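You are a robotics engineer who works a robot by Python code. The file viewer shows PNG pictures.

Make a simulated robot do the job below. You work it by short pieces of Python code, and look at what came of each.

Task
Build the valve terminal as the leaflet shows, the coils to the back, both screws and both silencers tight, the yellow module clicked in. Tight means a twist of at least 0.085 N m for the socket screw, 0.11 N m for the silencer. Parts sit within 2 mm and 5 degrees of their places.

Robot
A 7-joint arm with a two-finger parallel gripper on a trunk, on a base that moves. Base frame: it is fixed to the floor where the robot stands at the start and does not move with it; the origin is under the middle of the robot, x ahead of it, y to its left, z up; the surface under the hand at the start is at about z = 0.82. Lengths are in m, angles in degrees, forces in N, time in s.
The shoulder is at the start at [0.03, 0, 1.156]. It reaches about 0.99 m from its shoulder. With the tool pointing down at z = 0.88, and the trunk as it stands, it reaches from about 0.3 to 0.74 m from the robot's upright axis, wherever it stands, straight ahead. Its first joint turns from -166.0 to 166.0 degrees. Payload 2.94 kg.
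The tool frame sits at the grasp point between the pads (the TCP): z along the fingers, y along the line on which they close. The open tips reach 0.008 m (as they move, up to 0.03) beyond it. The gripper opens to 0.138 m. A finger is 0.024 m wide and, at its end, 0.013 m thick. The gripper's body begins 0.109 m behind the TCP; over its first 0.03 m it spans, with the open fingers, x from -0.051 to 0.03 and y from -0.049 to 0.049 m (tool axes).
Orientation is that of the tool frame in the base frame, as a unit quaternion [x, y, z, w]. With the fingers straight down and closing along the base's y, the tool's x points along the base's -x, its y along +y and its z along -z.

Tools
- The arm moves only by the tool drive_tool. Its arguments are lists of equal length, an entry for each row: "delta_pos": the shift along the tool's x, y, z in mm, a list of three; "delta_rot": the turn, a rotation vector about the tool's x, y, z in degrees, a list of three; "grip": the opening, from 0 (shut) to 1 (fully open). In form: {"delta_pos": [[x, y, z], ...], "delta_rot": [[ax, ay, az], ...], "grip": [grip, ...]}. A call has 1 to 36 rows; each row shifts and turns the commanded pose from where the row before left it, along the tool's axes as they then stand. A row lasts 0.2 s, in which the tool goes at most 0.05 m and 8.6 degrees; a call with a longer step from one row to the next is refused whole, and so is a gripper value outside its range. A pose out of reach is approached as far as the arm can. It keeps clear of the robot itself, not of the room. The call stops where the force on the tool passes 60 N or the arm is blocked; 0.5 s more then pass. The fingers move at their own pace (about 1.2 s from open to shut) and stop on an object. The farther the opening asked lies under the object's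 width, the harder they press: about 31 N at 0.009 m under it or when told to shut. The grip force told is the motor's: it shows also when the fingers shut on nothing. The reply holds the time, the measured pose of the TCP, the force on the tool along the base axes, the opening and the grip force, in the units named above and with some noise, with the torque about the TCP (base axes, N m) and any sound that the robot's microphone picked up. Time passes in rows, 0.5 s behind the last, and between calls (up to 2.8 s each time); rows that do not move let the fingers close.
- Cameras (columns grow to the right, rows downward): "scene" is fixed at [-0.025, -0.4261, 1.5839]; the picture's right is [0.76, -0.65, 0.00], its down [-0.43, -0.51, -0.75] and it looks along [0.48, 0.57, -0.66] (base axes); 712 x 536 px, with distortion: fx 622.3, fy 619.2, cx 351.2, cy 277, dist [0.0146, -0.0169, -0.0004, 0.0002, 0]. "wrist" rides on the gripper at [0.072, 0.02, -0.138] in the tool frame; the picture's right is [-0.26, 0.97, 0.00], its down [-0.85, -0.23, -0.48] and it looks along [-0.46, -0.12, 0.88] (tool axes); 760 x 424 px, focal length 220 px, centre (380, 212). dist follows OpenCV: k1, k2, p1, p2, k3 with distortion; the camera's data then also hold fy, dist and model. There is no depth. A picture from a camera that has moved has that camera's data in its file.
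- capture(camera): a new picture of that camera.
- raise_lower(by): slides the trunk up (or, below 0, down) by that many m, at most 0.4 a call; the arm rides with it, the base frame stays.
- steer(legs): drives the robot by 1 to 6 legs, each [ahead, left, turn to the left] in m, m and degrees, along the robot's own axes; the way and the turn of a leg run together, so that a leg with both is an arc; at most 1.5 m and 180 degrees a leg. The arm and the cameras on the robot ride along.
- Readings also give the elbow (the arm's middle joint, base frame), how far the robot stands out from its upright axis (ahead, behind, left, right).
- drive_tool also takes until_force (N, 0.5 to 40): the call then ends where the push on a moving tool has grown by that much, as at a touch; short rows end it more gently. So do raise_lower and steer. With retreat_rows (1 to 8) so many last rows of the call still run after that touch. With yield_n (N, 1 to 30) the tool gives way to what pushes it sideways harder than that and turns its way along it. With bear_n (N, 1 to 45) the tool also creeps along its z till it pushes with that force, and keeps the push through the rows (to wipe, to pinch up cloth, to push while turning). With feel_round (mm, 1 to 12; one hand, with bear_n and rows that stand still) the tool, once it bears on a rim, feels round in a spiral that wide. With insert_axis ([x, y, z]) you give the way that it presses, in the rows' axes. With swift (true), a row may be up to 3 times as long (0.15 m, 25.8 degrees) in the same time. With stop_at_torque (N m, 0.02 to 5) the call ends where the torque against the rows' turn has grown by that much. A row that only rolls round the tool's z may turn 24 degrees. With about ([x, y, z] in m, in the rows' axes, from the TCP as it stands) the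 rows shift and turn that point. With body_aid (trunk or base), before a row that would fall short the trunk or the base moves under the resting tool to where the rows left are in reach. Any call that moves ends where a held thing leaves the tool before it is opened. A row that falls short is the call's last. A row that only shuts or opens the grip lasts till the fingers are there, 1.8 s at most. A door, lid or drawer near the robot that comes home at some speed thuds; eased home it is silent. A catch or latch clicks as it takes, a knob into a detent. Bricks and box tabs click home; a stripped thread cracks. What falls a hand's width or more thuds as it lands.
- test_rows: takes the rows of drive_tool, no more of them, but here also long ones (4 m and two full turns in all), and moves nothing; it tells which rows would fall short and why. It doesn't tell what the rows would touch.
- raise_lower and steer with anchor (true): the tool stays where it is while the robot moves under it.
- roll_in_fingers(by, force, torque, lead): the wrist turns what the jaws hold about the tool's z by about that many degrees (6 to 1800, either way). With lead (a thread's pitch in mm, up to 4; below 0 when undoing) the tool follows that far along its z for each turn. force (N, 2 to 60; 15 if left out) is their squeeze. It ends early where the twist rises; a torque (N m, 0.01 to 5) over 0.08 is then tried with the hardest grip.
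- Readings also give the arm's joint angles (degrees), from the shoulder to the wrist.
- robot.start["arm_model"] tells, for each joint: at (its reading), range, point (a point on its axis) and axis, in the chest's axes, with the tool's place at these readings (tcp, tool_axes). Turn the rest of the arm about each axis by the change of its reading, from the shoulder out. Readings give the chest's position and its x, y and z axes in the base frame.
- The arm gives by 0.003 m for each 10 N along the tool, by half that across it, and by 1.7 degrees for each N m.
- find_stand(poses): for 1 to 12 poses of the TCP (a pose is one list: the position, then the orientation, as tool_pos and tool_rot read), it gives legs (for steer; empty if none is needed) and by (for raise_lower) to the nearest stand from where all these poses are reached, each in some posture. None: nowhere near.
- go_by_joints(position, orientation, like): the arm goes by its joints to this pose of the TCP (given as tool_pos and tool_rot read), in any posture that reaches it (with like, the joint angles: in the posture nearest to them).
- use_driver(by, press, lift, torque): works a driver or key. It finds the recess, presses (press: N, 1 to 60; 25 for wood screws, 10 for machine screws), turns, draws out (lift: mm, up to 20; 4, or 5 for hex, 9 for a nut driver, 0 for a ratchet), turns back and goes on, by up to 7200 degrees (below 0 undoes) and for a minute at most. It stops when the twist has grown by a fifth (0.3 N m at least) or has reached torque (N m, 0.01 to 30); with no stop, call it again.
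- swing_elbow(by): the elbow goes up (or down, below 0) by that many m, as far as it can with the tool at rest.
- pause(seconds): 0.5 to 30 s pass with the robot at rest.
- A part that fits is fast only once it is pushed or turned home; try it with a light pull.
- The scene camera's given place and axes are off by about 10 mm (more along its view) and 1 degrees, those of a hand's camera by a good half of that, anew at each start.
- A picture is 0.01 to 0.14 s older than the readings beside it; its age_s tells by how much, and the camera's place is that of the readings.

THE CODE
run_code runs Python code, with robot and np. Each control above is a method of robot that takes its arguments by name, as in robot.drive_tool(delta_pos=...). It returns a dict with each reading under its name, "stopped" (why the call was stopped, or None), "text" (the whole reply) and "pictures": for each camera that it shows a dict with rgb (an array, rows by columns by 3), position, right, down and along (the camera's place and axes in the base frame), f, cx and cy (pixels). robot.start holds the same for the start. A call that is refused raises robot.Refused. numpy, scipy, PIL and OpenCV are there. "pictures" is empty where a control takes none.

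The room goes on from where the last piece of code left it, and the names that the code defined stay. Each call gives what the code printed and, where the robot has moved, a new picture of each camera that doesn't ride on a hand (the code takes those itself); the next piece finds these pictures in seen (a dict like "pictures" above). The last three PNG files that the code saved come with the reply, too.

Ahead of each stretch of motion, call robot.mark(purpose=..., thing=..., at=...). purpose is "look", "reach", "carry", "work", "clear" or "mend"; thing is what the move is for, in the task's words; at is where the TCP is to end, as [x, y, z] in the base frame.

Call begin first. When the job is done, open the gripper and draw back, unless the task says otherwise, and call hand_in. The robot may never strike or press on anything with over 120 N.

Request:
begin()

```text
The code runs in /workdir/runs/start0.
clock: 0.0
tool_pos: [0.3057, 0.3069, 1.1665]
tool_rot: [0.0, 1.0, -0.001, 0.0]
wrist_force: [0.0, -0.5, -0.5]
moment: [0.01, 0.0, 0.0]
opening: 0.1382
gripper_force: 0.0
joint angles: [-47.0, 5.3, 1.0, 102.1, -0.1, 72.5, 47.9]
elbow: [0.0772, 0.0485, 1.5111]
trunk travel left (down, up): [-0.376, 0.078]
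robot x, y, heading: [0.0015, -0.0002, -0.2]
stands out: [0.357, 0.283, 0.398, 0.283]
chest position: [-0.0004, 0.0, 1.1561]
chest axes: [[1.0, 0.0, 0.0], [0.0, 1.0, 0.0], [0.0, 0.0, 1.0]]
at 0 s; pictures: scene
```

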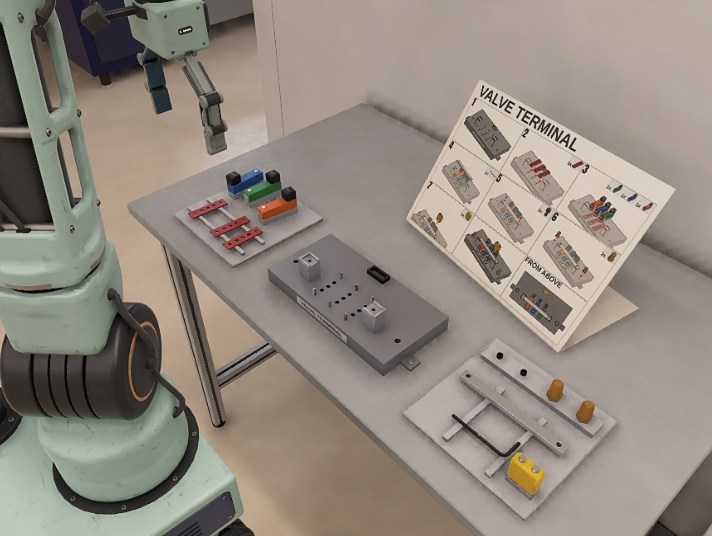

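```python
import cv2, numpy as np
from PIL import Image
print(robot.start.keys())
print(robot.start['arm_model'])
s=robot.capture(camera='scene')
print(s['text'])
p=s['pictures']['scene']
print({k:v for k,v in p.items() if k!='rgb'})
w=robot.capture(camera='wrist')
pw=w['pictures']['wrist']
print({k:v for k,v in pw.items() if k!='rgb'})
def save(a,name,k=1,box=None):
    if box: a=a[box[1]:box[3],box[0]:box[2]]
    a=np.clip(a,0,255).astype(np.uint8)
    a=cv2.resize(a,None,fx=k,fy=k,interpolation=cv2.INTER_CUBIC)
    Image.fromarray(a).save(name)
acc=np.mean([robot.capture(camera='scene')['pictures']['scene']['rgb'].astype(float) for i in range(8)],0)
S0=dict(p);S0['rgb']=acc
save(acc,'leaf.png',4,(400,70,680,360))
save(pw['rgb'],'w.png',2)
save(acc,'sc.png',2)
```

```text
dict_keys(['stopped', 'text', 'clock', 'tool_pos', 'tool_rot', 'wrist_force', 'moment', 'opening', 'gripper_force', 'joint angles', 'elbow', 'trunk travel left (down, up)', 'robot x, y, heading', 'stands out', 'chest position', 'chest axes', 'pictures', 'arm_model'])
{'at': [-46.97, 5.34, 0.95, 102.14, -0.1, 72.53, 47.94], 'range': [[-164.0, 164.0], [-84.0, 118.0], [-147.0, 147.0], [2.0, 147.0], [-164.0, 164.0], [-115.0, 115.0], [-172.0, 172.0]], 'point': [[0.03, 0.0, -0.14], [0.03, 0.0, 0.0], [0.0369, 0.0074, 0.1075], [0.0757, 0.0498, 0.3553], [0.1542, 0.1367, 0.3542], [0.3062, 0.3052, 0.2828], [0.3062, 0.3052, 0.2128]], 'axis': [[0.0, 0.0, -1.0], [-0.731, 0.6824, 0.0], [0.0635, 0.068, 0.9957], [-0.7421, 0.6702, 0.0015], [0.639, 0.7082, -0.3004], [-0.7425, 0.6699, -0.0001], [0.0, -0.0001, -1.0]], 'slides': [False, False, False, False, False, False, False], 'tcp': [0.3062, 0.3052, 0.0108], 'tool_axes': [[-1.0, 0.0, 0.0], [0.0, 1.0, -0.0001], [0.0, -0.0001, -1.0]]}
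taken
{'position': array([-0.025 , -0.4261,  1.5839]), 'right': array([ 0.7639, -0.6453,  0.    ]), 'down': array([-0.4285, -0.5073, -0.7477]), 'along': array([ 0.4825,  0.5712, -0.6641]), 'f': 622.3, 'cx': 351.2, 'cy': 277.0, 'fy': 619.2, 'dist': array([ 0.0146, -0.0169, -0.0004,  0.0002,  0.    ]), 'model': 'radial', 'age_s': 0.099}
{'position': array([0.2342, 0.3236, 1.3047]), 'right': array([2.616e-01, 9.652e-01, 2.000e-04]), 'down': array([ 0.8487, -0.23  ,  0.4762]), 'along': array([ 0.4597, -0.1244, -0.8794]), 'f': 219.5, 'cx': 380.0, 'cy': 212.0, 'age_s': 0.018}
at 0 s; pictures: leaf.png, w.png, sc.png
```

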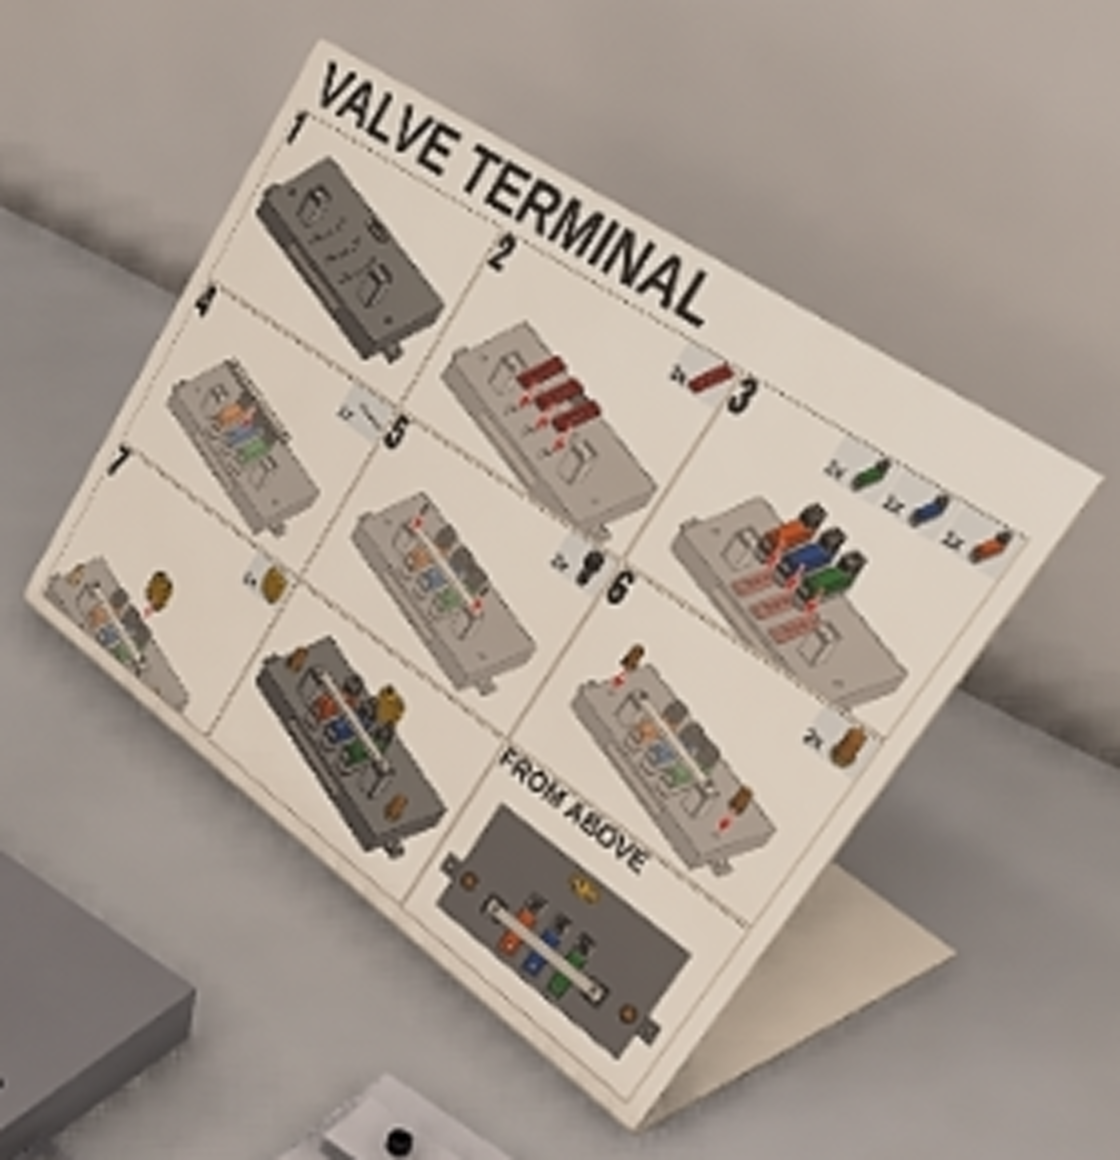

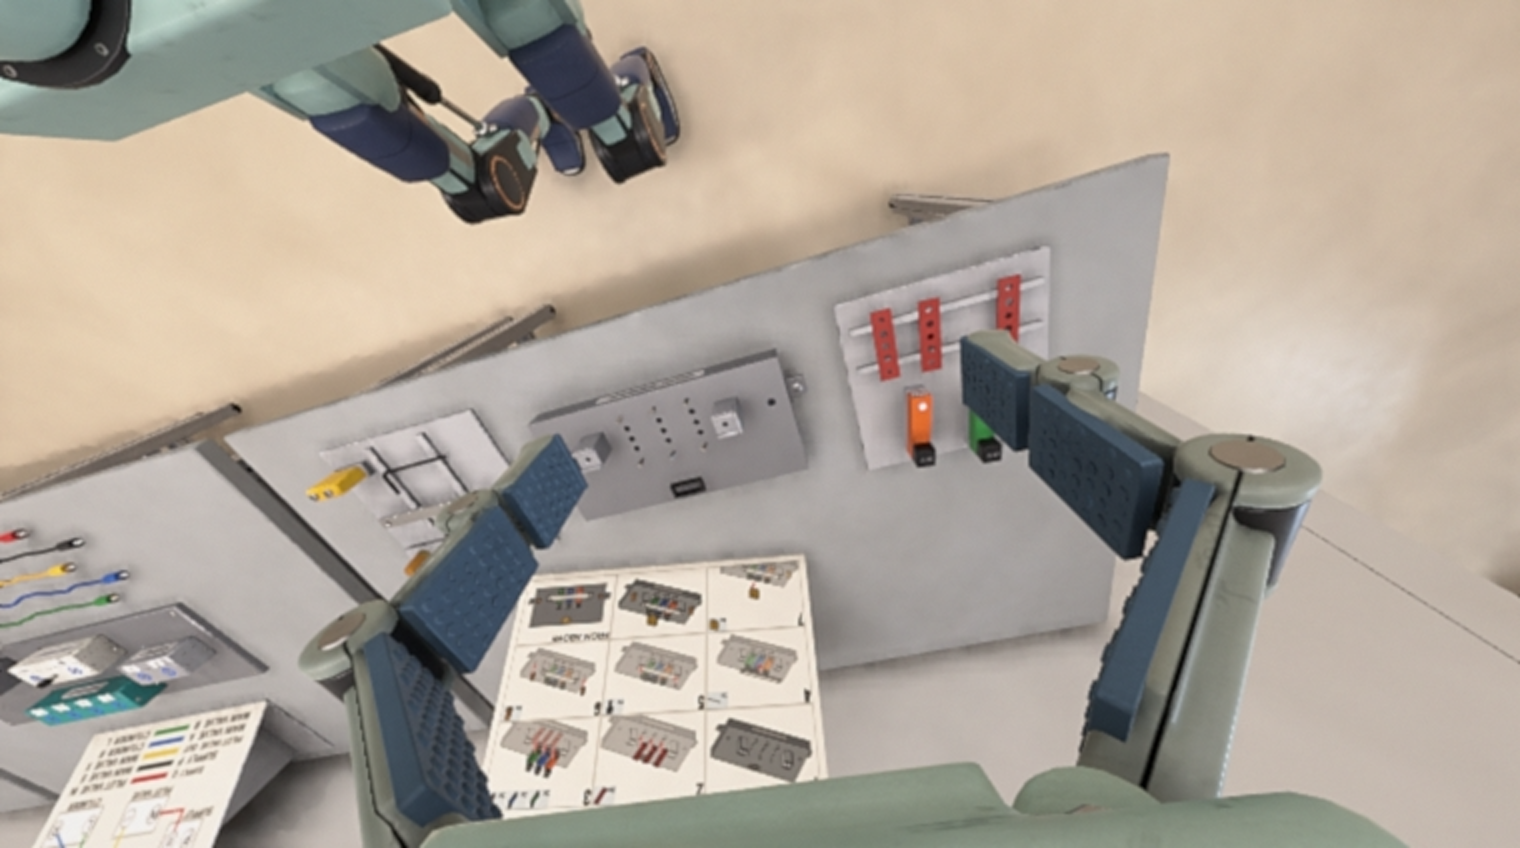

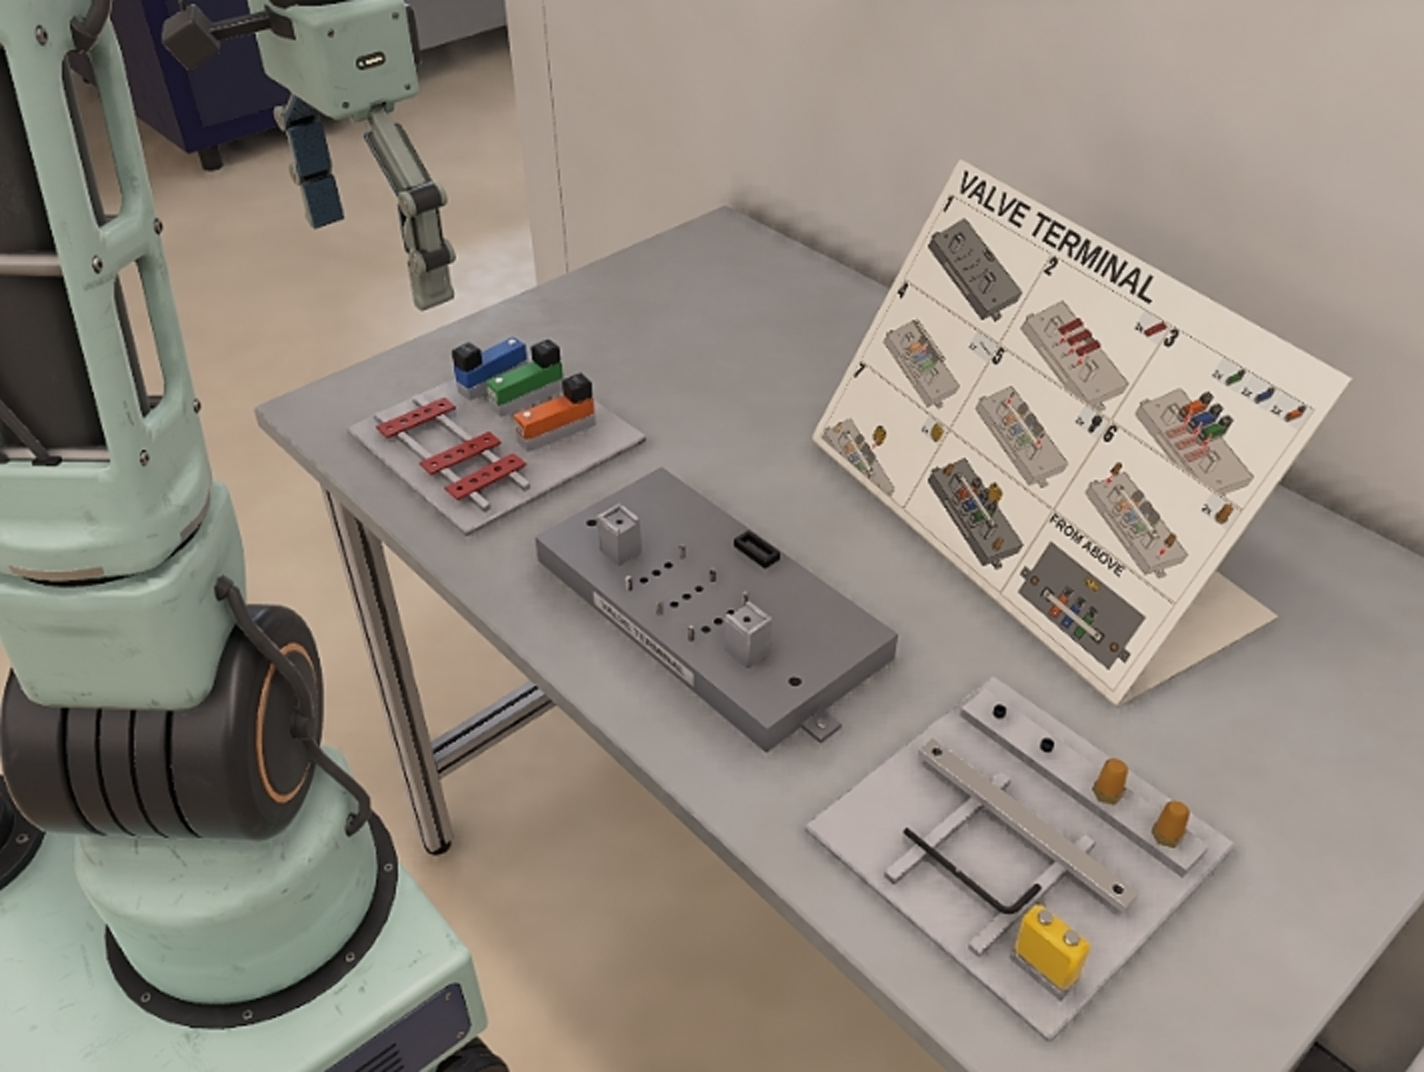

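```python
acc=np.mean([robot.capture(camera='scene')['pictures']['scene']['rgb'].astype(float) for i in range(16)],0)
S0['rgb']=acc
save(acc,'a.png',7,(165,155,335,275))
save(acc,'b.png',6,(255,225,460,385))
save(acc,'c.png',6,(395,330,625,525))
```

```text
at 0 s; pictures: a.png, b.png, c.png
```

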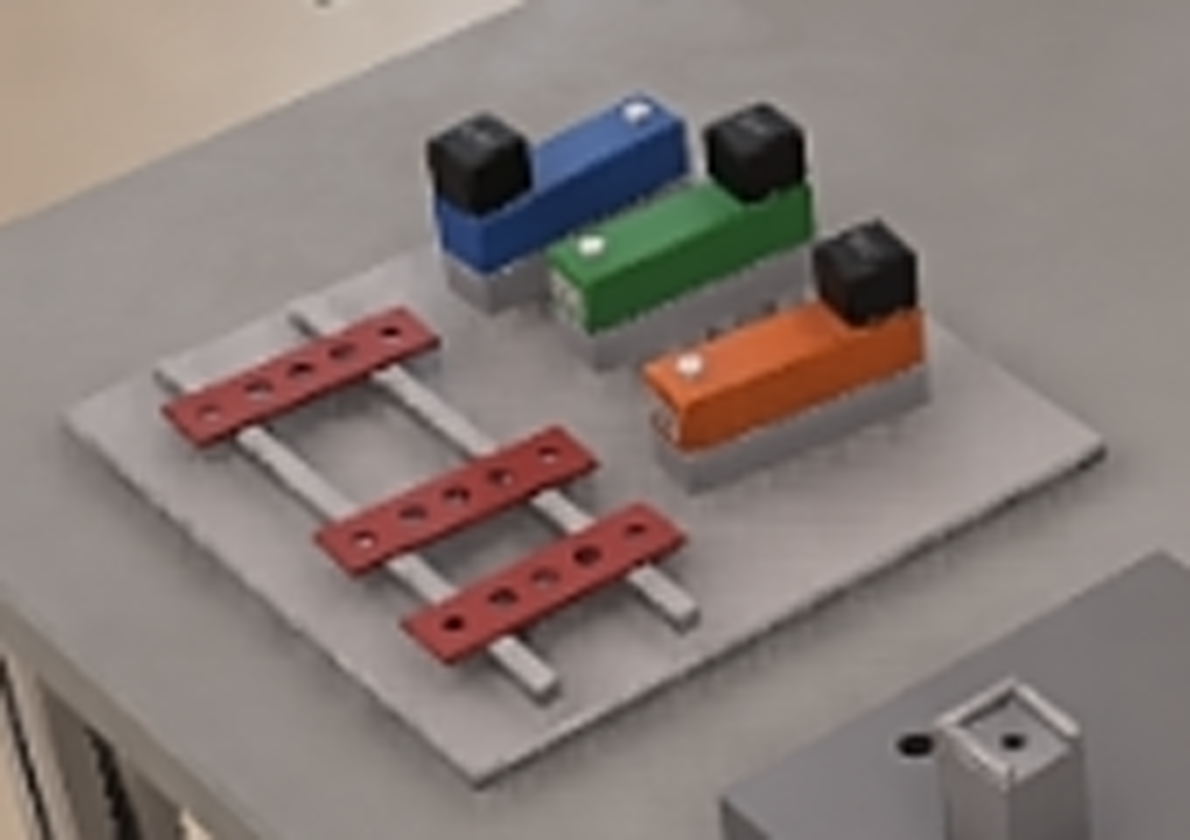

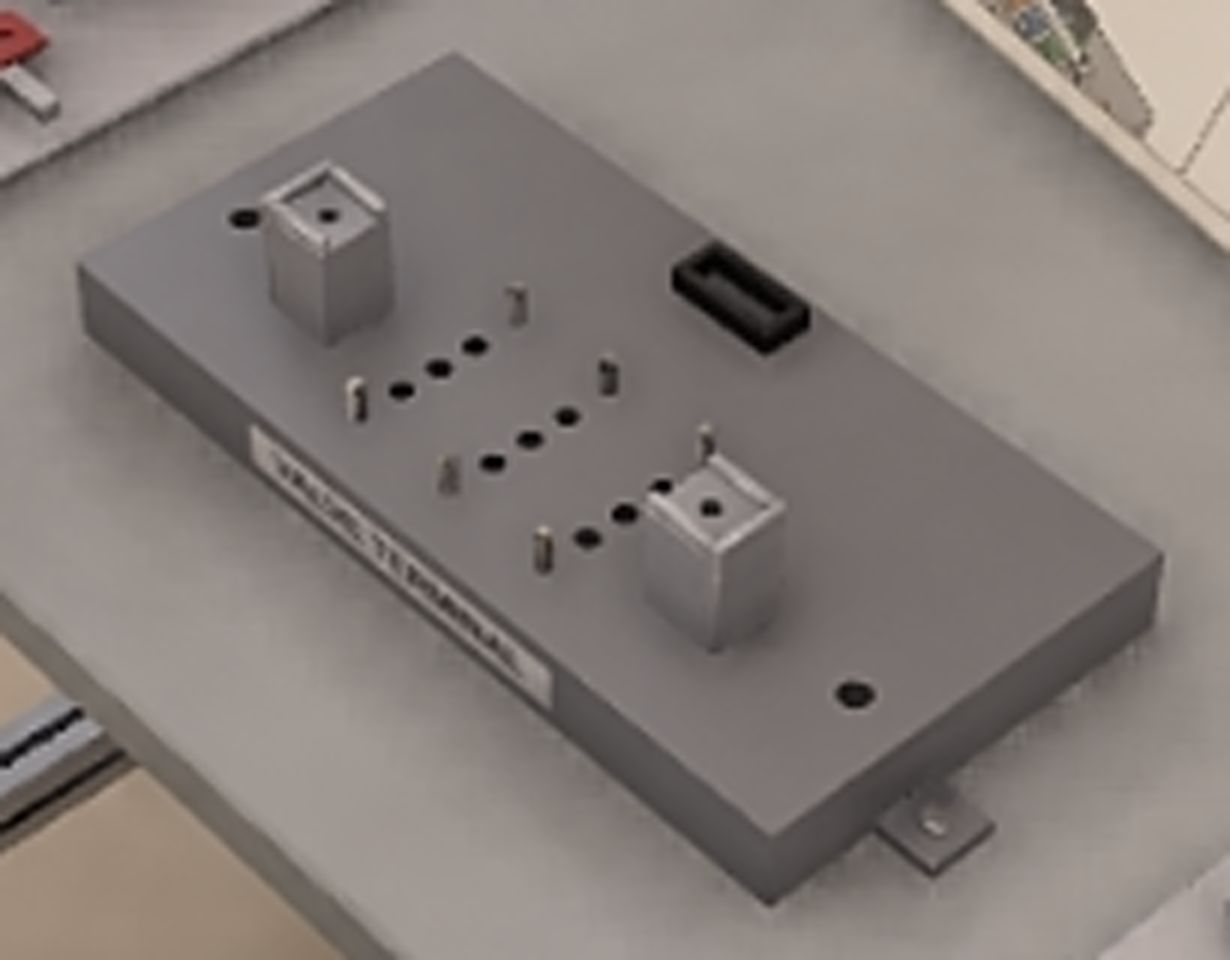

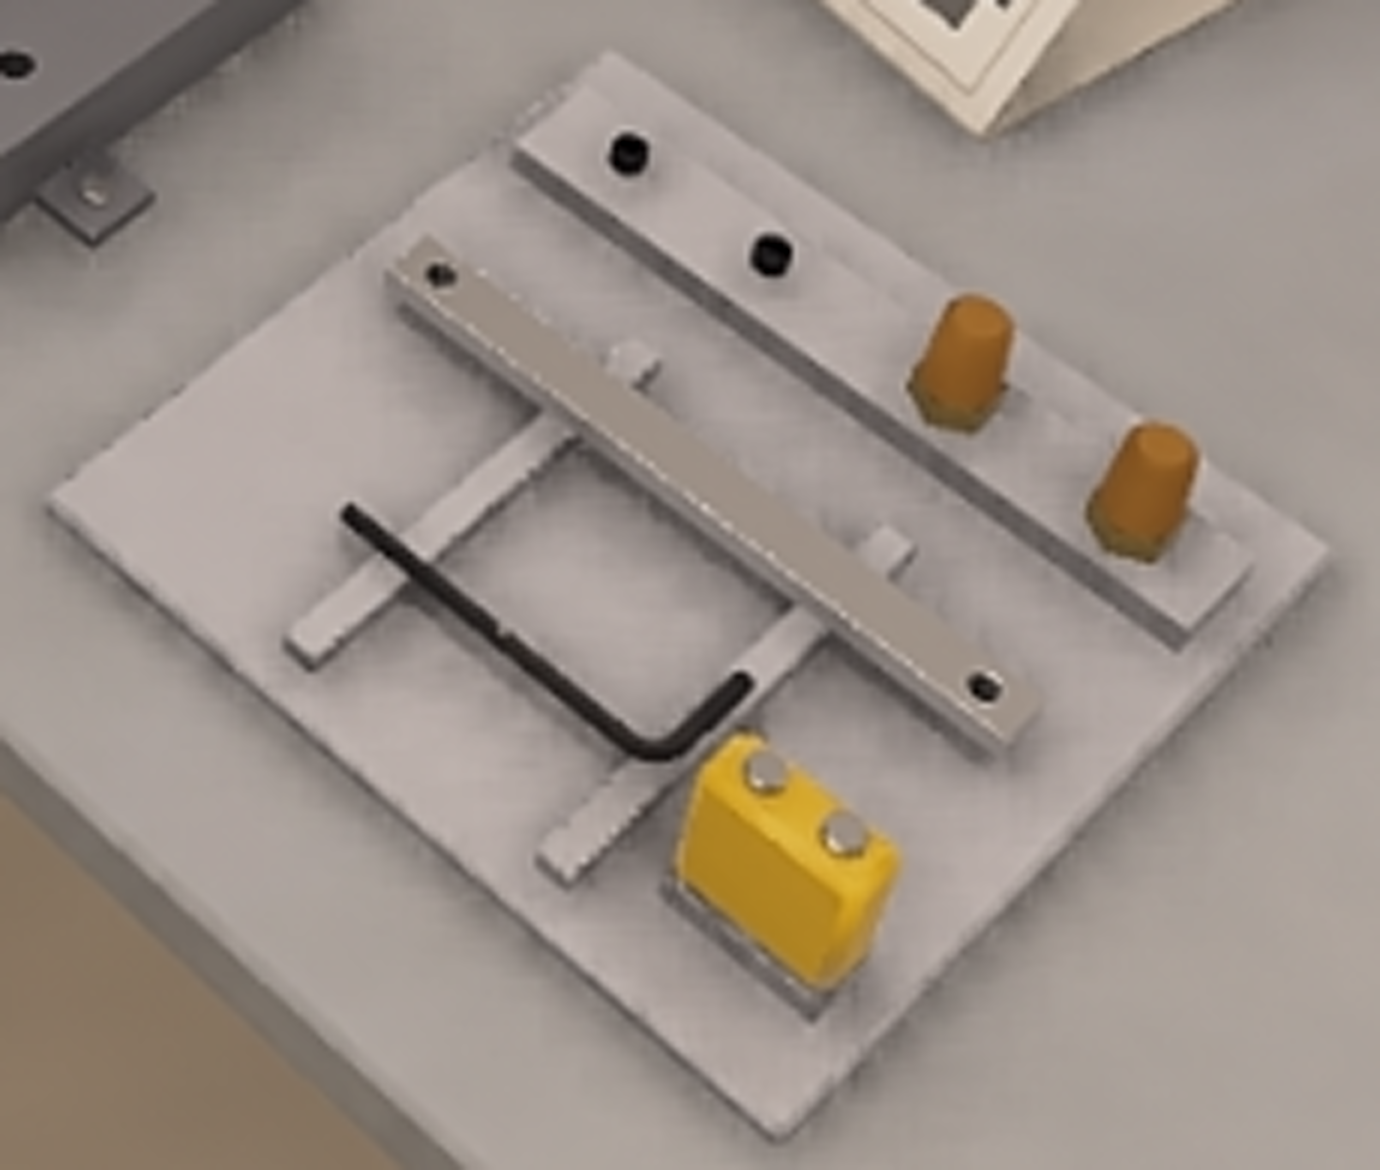

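```python
src=np.float32([[480,80],[676,189],[559,352],[406,220]])
dst=np.float32([[0,0],[1400,0],[1400,1200],[0,1200]])
H=cv2.getPerspectiveTransform(src,dst)
o=cv2.warpPerspective(acc.astype(np.float32),H,(1400,1200),flags=cv2.INTER_LANCZOS4)
save(o,'leaf.png')
def cap(cam='wrist',n=6):
    ps=[robot.capture(camera=cam)['pictures'][cam] for i in range(n)]
    p=dict(ps[0]); p['rgb']=np.mean([q['rgb'].astype(float) for q in ps],0)
    for k in ['position','right','down','along']:
        p[k]=np.mean([q[k] for q in ps],0)
    return p
W0=cap(n=10)
save(W0['rgb'][::-1,::-1],'w.png',6,(760-560,424-410,760-230,424-110))
print(robot.capture(camera='wrist').keys())
```

```text
dict_keys(['stopped', 'text', 'taken', 'pictures'])
at 0 s; pictures: leaf.png, w.png
```

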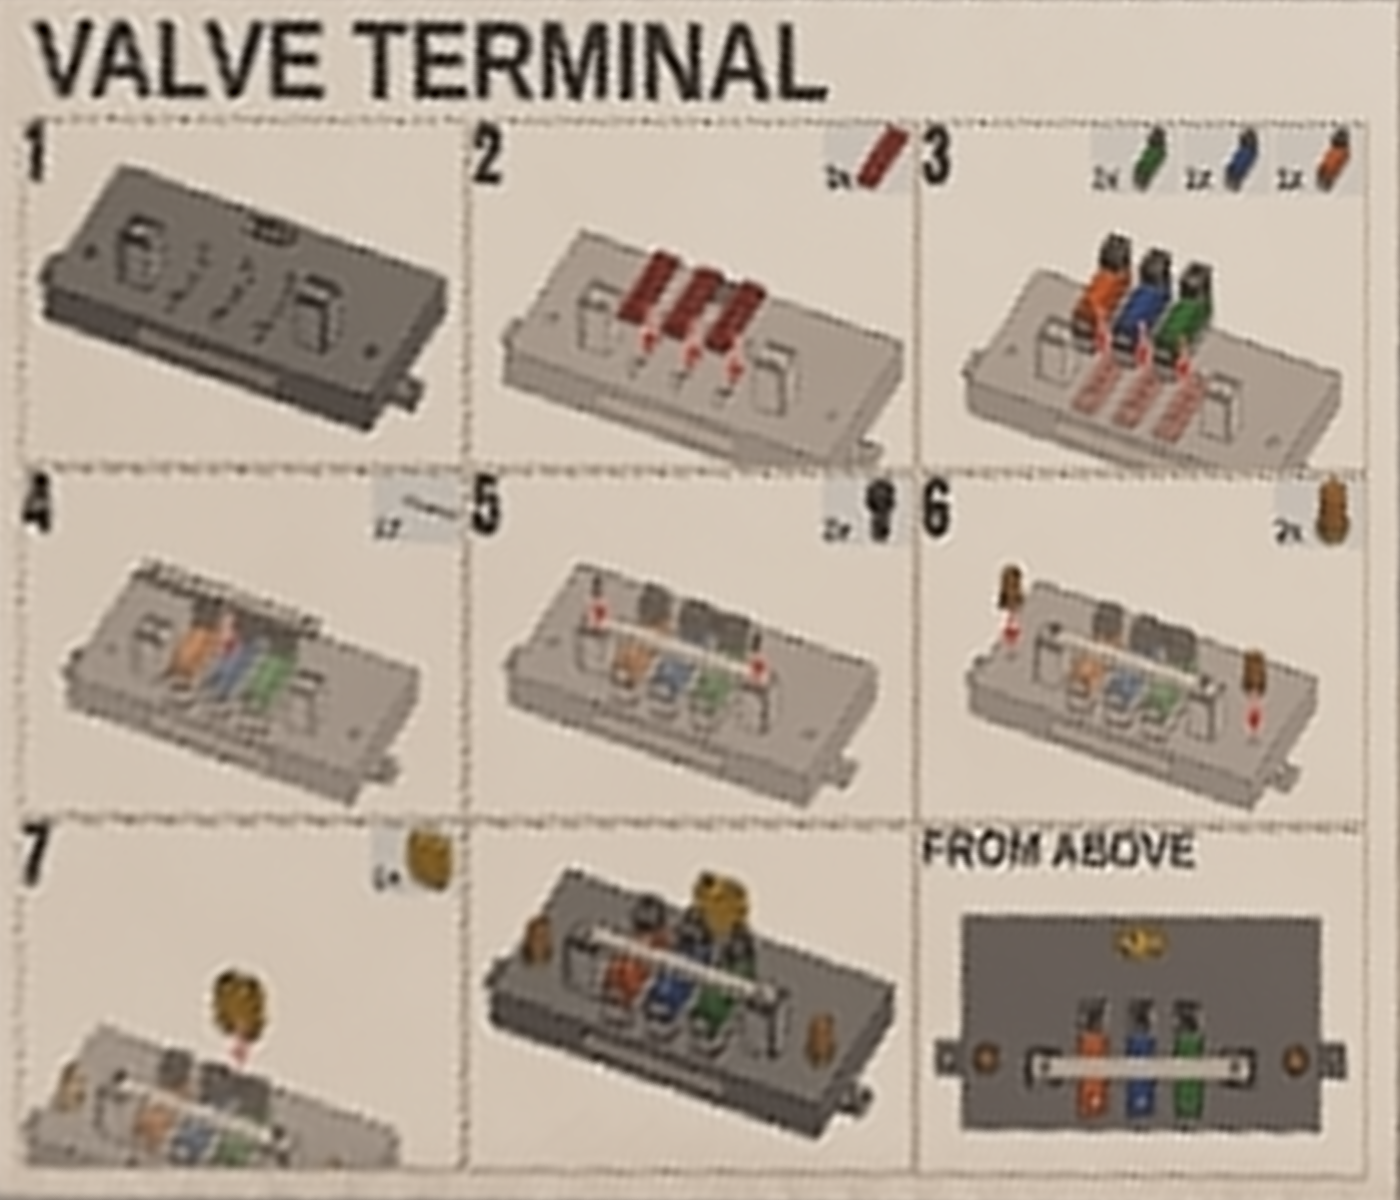

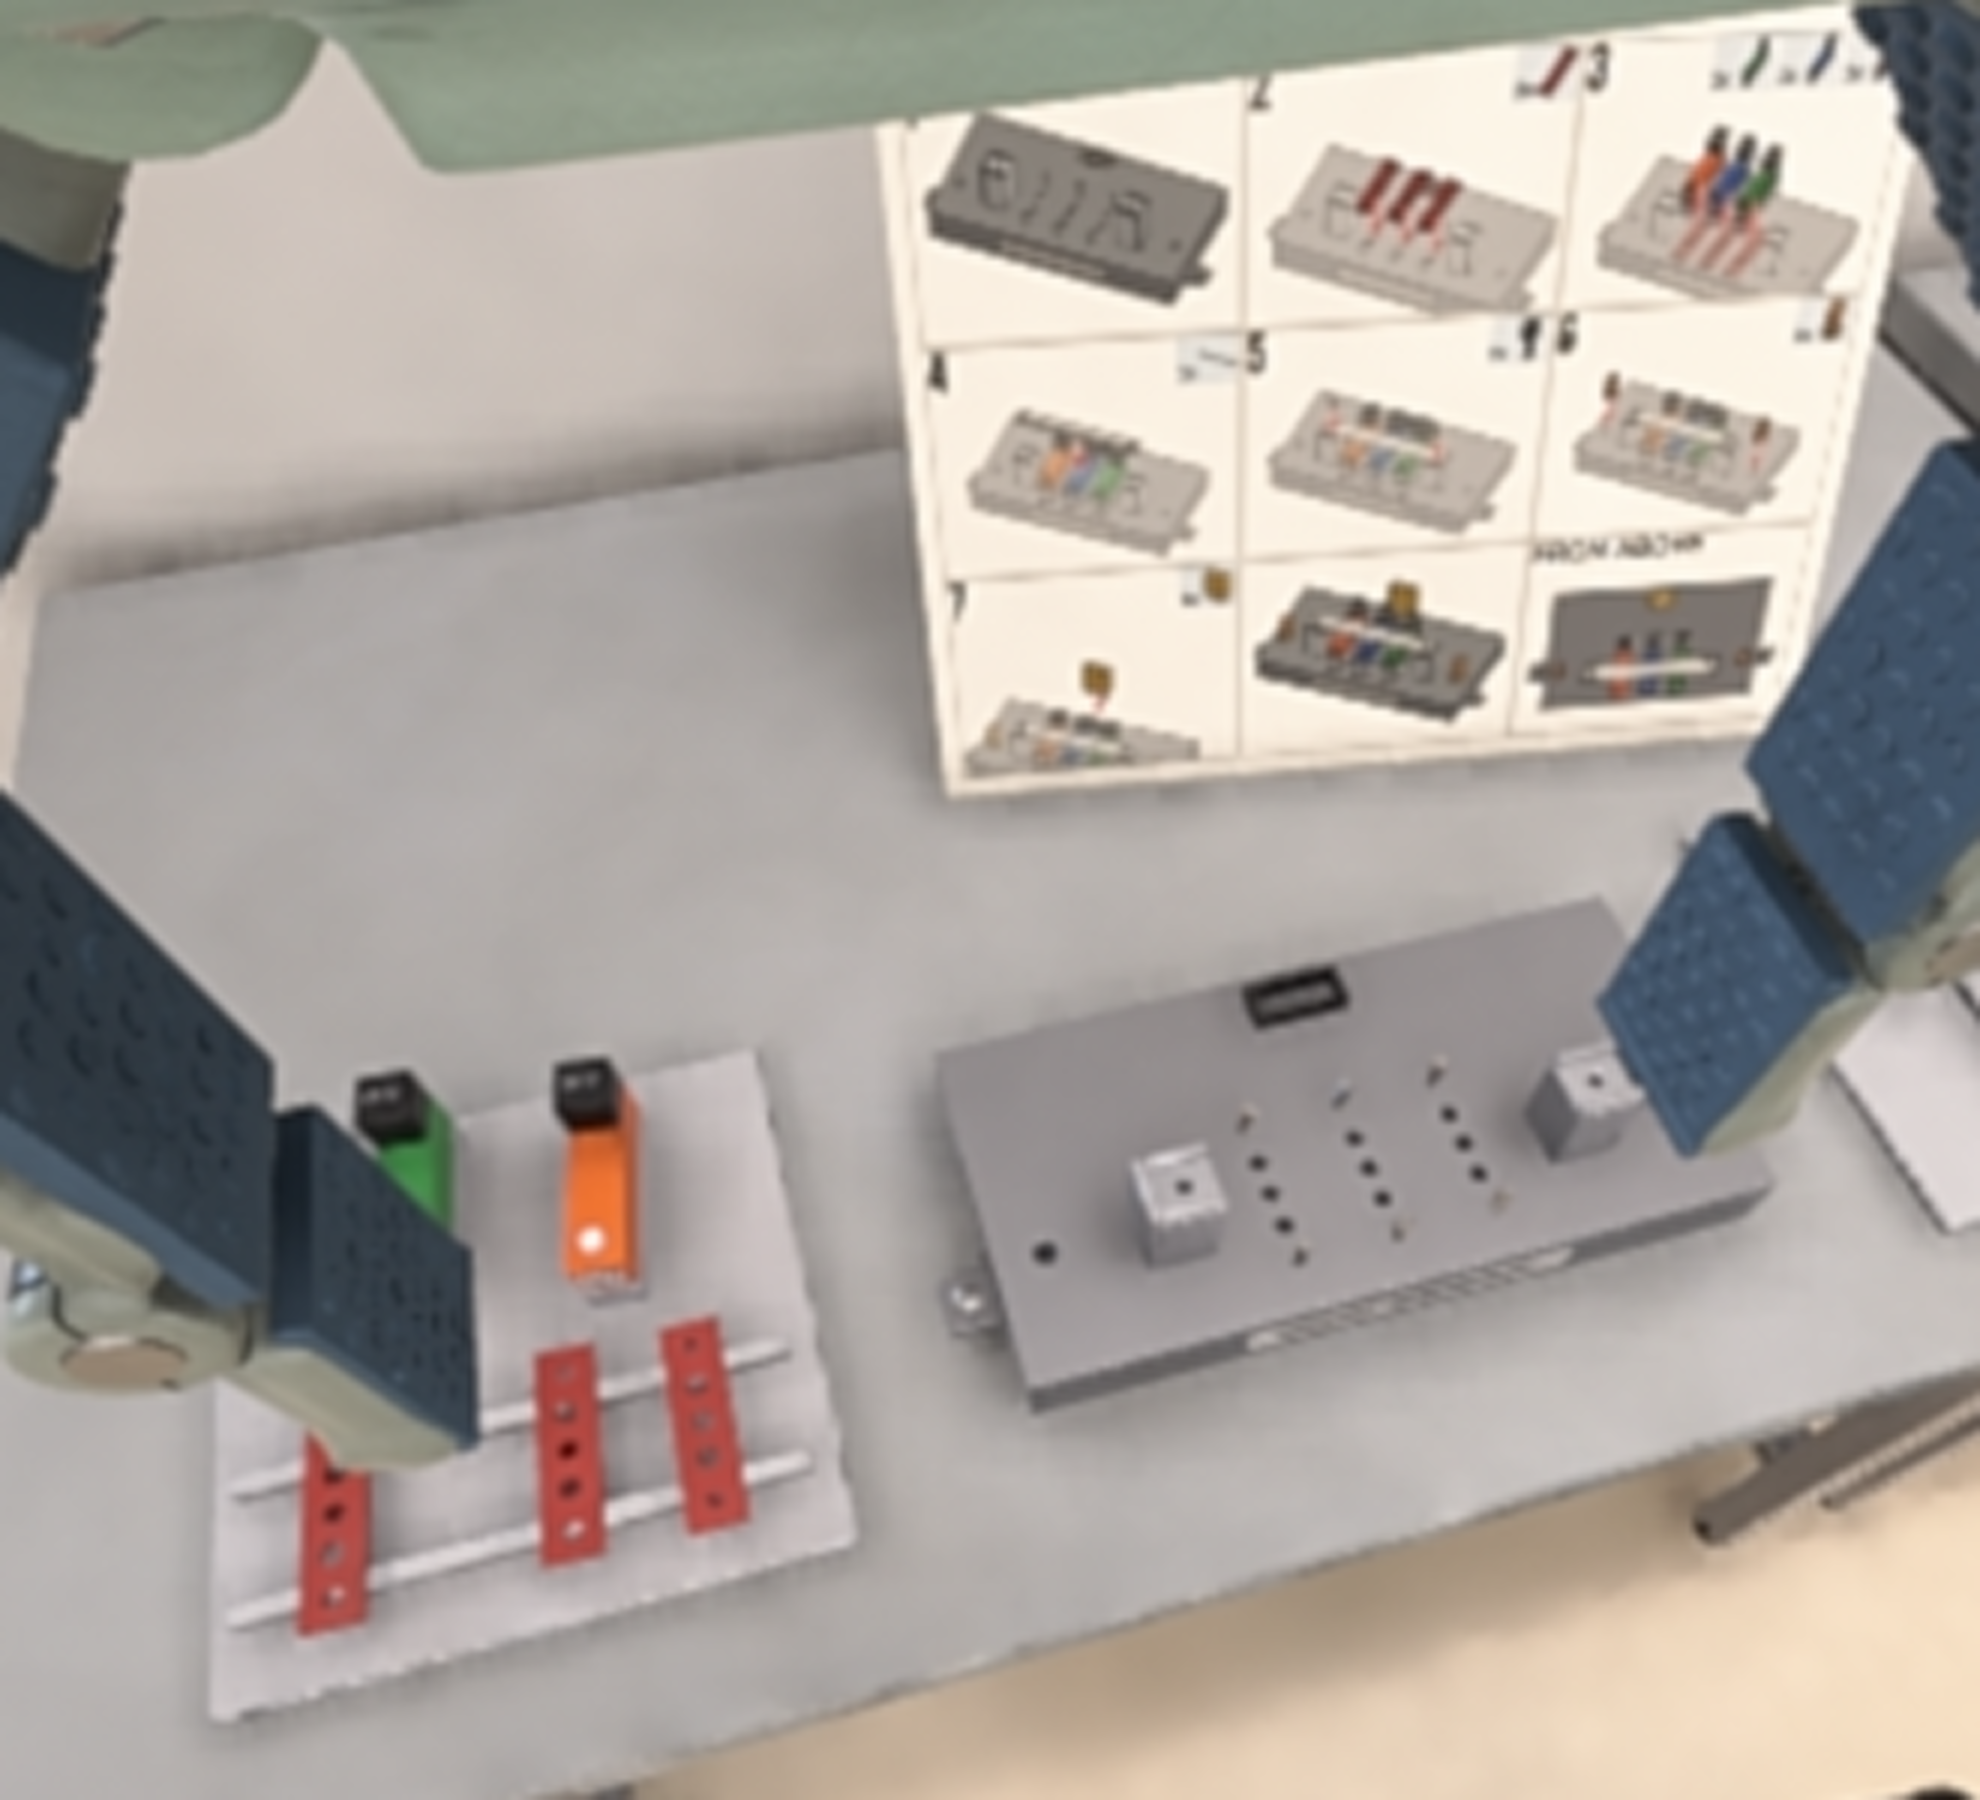

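```python
from scipy.spatial.transform import Rotation as Ro
from scipy.optimize import least_squares
np.set_printoptions(precision=4,suppress=True,linewidth=150)
for i in range(5):
    q=robot.capture(camera='wrist')['pictures']['wrist']; print(q['position'],q['right'],q['down'],q['along'],q['f'])
def Rc(p): return np.array([p['right'],p['down'],p['along']]).T
def ray(p,uv):
    K=np.array([[p['f'],0,p['cx']],[0,p.get('fy',p['f']),p['cy']],[0,0,1]])
    n=cv2.undistortPoints(np.array([[uv]],float),K,np.array(p.get('dist',np.zeros(5)),float))[0,0]
    d=Rc(p)@np.array([n[0],n[1],1]); return np.array(p['position']),d/np.linalg.norm(d)
def onz(p,uv,z):
    o,d=ray(p,uv); return o+d*(z-o[2])/d[2]
def proj(p,X):
    X=np.atleast_2d(X); c=(X-p['position'])@Rc(p)
    x=c[:,0]/c[:,2];y=c[:,1]/c[:,2]
    if 'dist' in p:
        k1,k2,p1,p2,k3=p['dist'];r2=x*x+y*y;f=1+k1*r2+k2*r2**2+k3*r2**3
        x,y=x*f+2*p1*x*y+p2*(r2+2*x*x),y*f+p1*(r2+2*y*y)+2*p2*x*y
    return np.stack([p['f']*x+p['cx'],p.get('fy',p['f'])*y+p['cy']],1)
def tri(obs):
    A=np.zeros((3,3));b=np.zeros(3);rs=[ray(p,uv) for p,uv in obs]
    for o,d in rs:
        M=np.eye(3)-np.outer(d,d);A+=M;b+=M@o
    X=np.linalg.solve(A,b)
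    return X,[np.linalg.norm(np.cross(X-o,d)) for o,d in rs]
def unz(box,k,uv): return (box[0]+(uv[0]+.5)/k-.5,box[1]+(uv[1]+.5)/k-.5)
def wz(uv): 
    u,v=unz((200,14),6,uv); return (759-u,423-v)
sb=lambda uv:unz((255,225),6,uv); sa=lambda uv:unz((165,155),7,uv); sc=lambda uv:unz((395,330),6,uv)
pairs={'silL':(sb((244,218)),wz((1045,1252))),'postL':(sb((329,215)),wz((1184,1187))),'postR':(sb((710,508)),wz((1595,1081))),
'p00':(sb((401,390)),wz((1284,1225))),'p01':(sb((439,368)),wz((1271,1193))),'p02':(sb((475,346)),wz((1258,1162))),
'p10':(sb((492,463)),wz((1382,1198))),'p11':(sb((530,439)),wz((1369,1168))),'p12':(sb((567,416)),wz((1354,1138))),
'p20':(sb((587,538)),wz((1478,1173))),'p21':(sb((625,513)),wz((1463,1143))),
'g0f':(sa((454,624)),wz((714,1499))),'g0b':(sa((635,529)),wz((690,1343))),
'g1f':(sa((364,540)),wz((573,1529))),'g1b':(sa((548,453)),wz((566,1370))),
'g2f':(sa((209,412)),wz((334,1594))),'obtn':(sa((690,364)),wz((591,1239))),
'cFL':(sb((78,263)),wz((1030,1388))),'cBL':(sb((455,50)),wz((936,1056))),'cBR':(sb((1165,553)),wz((1602,897))),'cFR':(sb((773,838)),wz((1772,1178))),
'tBR':(sa((1105,443)),wz((755,1050))),'tFR':(sa((478,778)),wz((855,1543))),'tFL':(sa((62,416)),wz((211,1720)))}
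for k,(a,b) in pairs.items():
    print(k,*tri([(S0,a),(W0,b)]))
```

```text
[0.2342 0.3236 1.3047] [0.2616 0.9652 0.0002] [ 0.8487 -0.23    0.4762] [ 0.4597 -0.1244 -0.8794] 219.5
[0.2342 0.3236 1.3047] [0.2616 0.9652 0.0002] [ 0.8487 -0.23    0.4762] [ 0.4597 -0.1244 -0.8794] 219.5
[0.2342 0.3236 1.3047] [0.2616 0.9652 0.0002] [ 0.8487 -0.23    0.4762] [ 0.4597 -0.1244 -0.8794] 219.5
[0.2342 0.3236 1.3047] [0.2616 0.9652 0.0002] [ 0.8487 -0.23    0.4762] [ 0.4597 -0.1244 -0.8794] 219.5
[0.2342 0.3236 1.3047] [0.2616 0.9652 0.0002] [ 0.8487 -0.23    0.4762] [ 0.4597 -0.1244 -0.8794] 219.5
silL [0.4391 0.2803 0.8741] [np.float64(0.003272440385073226), np.float64(0.003272440385073166)]
postL [0.4348 0.2314 0.9085] [np.float64(0.0036812368859489705), np.float64(0.003681236885948759)]
postR [0.4385 0.0754 0.9075] [np.float64(0.004096097796772435), np.float64(0.004096097796772433)]
p00 [0.428  0.1924 0.8729] [np.float64(0.003975387113088705), np.float64(0.003975387113088694)]
p01 [0.4419 0.1926 0.8729] [np.float64(0.003941273475352806), np.float64(0.003941273475352689)]
p02 [0.4555 0.1931 0.8731] [np.float64(0.003801101585563045), np.float64(0.0038011015855629977)]
p10 [0.4291 0.1533 0.8726] [np.float64(0.0038594504488605247), np.float64(0.0038594504488604045)]
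p11 [0.4425 0.1534 0.873 ] [np.float64(0.004162063966902171), np.float64(0.004162063966902242)]
p12 [0.4564 0.1541 0.8728] [np.float64(0.004167748343679139), np.float64(0.004167748343679148)]
p20 [0.43   0.1143 0.8724] [np.float64(0.004114519785094347), np.float64(0.00411451978509428)]
p21 [0.4436 0.1147 0.8726] [np.float64(0.004260288586972819), np.float64(0.004260288586972731)]
g0f [0.3831 0.4103 0.8636] [np.float64(0.002725025276008123), np.float64(0.002725025276008156)]
g0b [0.4408 0.4106 0.8662] [np.float64(0.0029864989678344022), np.float64(0.0029864989678343406)]
g1f [0.3846 0.457  0.864 ] [np.float64(0.002080490226868027), np.float64(0.002080490226868236)]
g1b [0.4411 0.4537 0.8676] [np.float64(0.0027631500702833154), np.float64(0.002763150070283285)]
g2f [0.3816 0.5327 0.867 ] [np.float64(0.001144684392792726), np.float64(0.0011446843927929258)]
obtn [0.4777 0.4345 0.8907] [np.float64(0.0031390689779739987), np.float64(0.003139068977974024)]
cFL [0.3914 0.2979 0.8716] [np.float64(0.0035502380450966628), np.float64(0.0035502380450966914)]
cBL [0.5339 0.3004 0.8758] [np.float64(0.004901574110259254), np.float64(0.004901574110259337)]
cBR [0.5419 0.0092 0.8728] [np.float64(0.00545921540022922), np.float64(0.005459215400229247)]
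cFR [0.3996 0.0066 0.8693] [np.float64(0.003582839180855239), np.float64(0.003582839180855364)]
tBR [0.5705 0.3711 0.8541] [np.float64(0.004274073492155854), np.float64(0.004274073492155706)]
tFR [0.361  0.3682 0.8491] [np.float64(0.0036331978429448583), np.float64(0.003633197842944921)]
tFL [0.3565 0.5775 0.8526] [np.float64(0.0015730408177432838), np.float64(0.001573040817743322)]
at 0 s; pictures: none, as the robot has not moved
```

```python
R0=Ro.from_quat([0,1,0,0])
def Ryaw(psi): return Ro.from_euler('z',psi,degrees=True)*R0
est={'blue':onz(S0,sa((565,160)),0.888),'green':onz(S0,sa((680,222)),0.888),'orange':onz(S0,sa((782,340)),0.888),
'scr1':onz(S0,sc((630,150)),0.875),'scr2':onz(S0,sc((772,252)),0.875),'sil1':onz(S0,sc((978,320)),0.90),'sil2':onz(S0,sc((1165,447)),0.90),
'barL':onz(S0,sc((441,274)),0.862),'barR':onz(S0,sc((985,687)),0.862),'mod':onz(S0,sc((803,808)),0.895)}
for k,v in est.items(): print(k,v)
poses=[list(est['blue']+[0,0,0.015])+list(Ryaw(180).as_quat()),list(est['blue']+[0,0,0.1])+list(Ryaw(180).as_quat()),
[0.41,0.533,0.89]+list(Ryaw(0).as_quat()),list(est['sil2']+[0,0,0.01])+list(Ryaw(0).as_quat()),list(est['mod']+[0,0,0.01])+list(Ryaw(90).as_quat()),[0.44,0.153,0.9]+list(Ryaw(0).as_quat())]
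print(robot.find_stand(poses=[[float(x) for x in p] for p in poses])['text'])
save(S0['rgb'],'a.png',7,(110,0,260,170))
save(W0['rgb'],'b.png',8,(190,200,310,340))
save(W0['rgb'],'c.png',8,(465,150,605,290))
```

```text
blue [0.5141 0.5493 0.888 ]
green [0.5213 0.5001 0.888 ]
orange [0.5096 0.4324 0.888 ]
scr1 [ 0.5465 -0.0949  0.875 ]
scr2 [ 0.5471 -0.1386  0.875 ]
sil1 [ 0.5469 -0.1921  0.9   ]
sil2 [ 0.5488 -0.2408  0.9   ]
barL [ 0.4896 -0.0851  0.862 ]
barR [ 0.4932 -0.2428  0.862 ]
mod [ 0.4165 -0.2444  0.895 ]
legs: [[0.15, 0.15, 0.0]]
by: -0.1
at 0 s; pictures: scene, a.png, b.png, c.png
```

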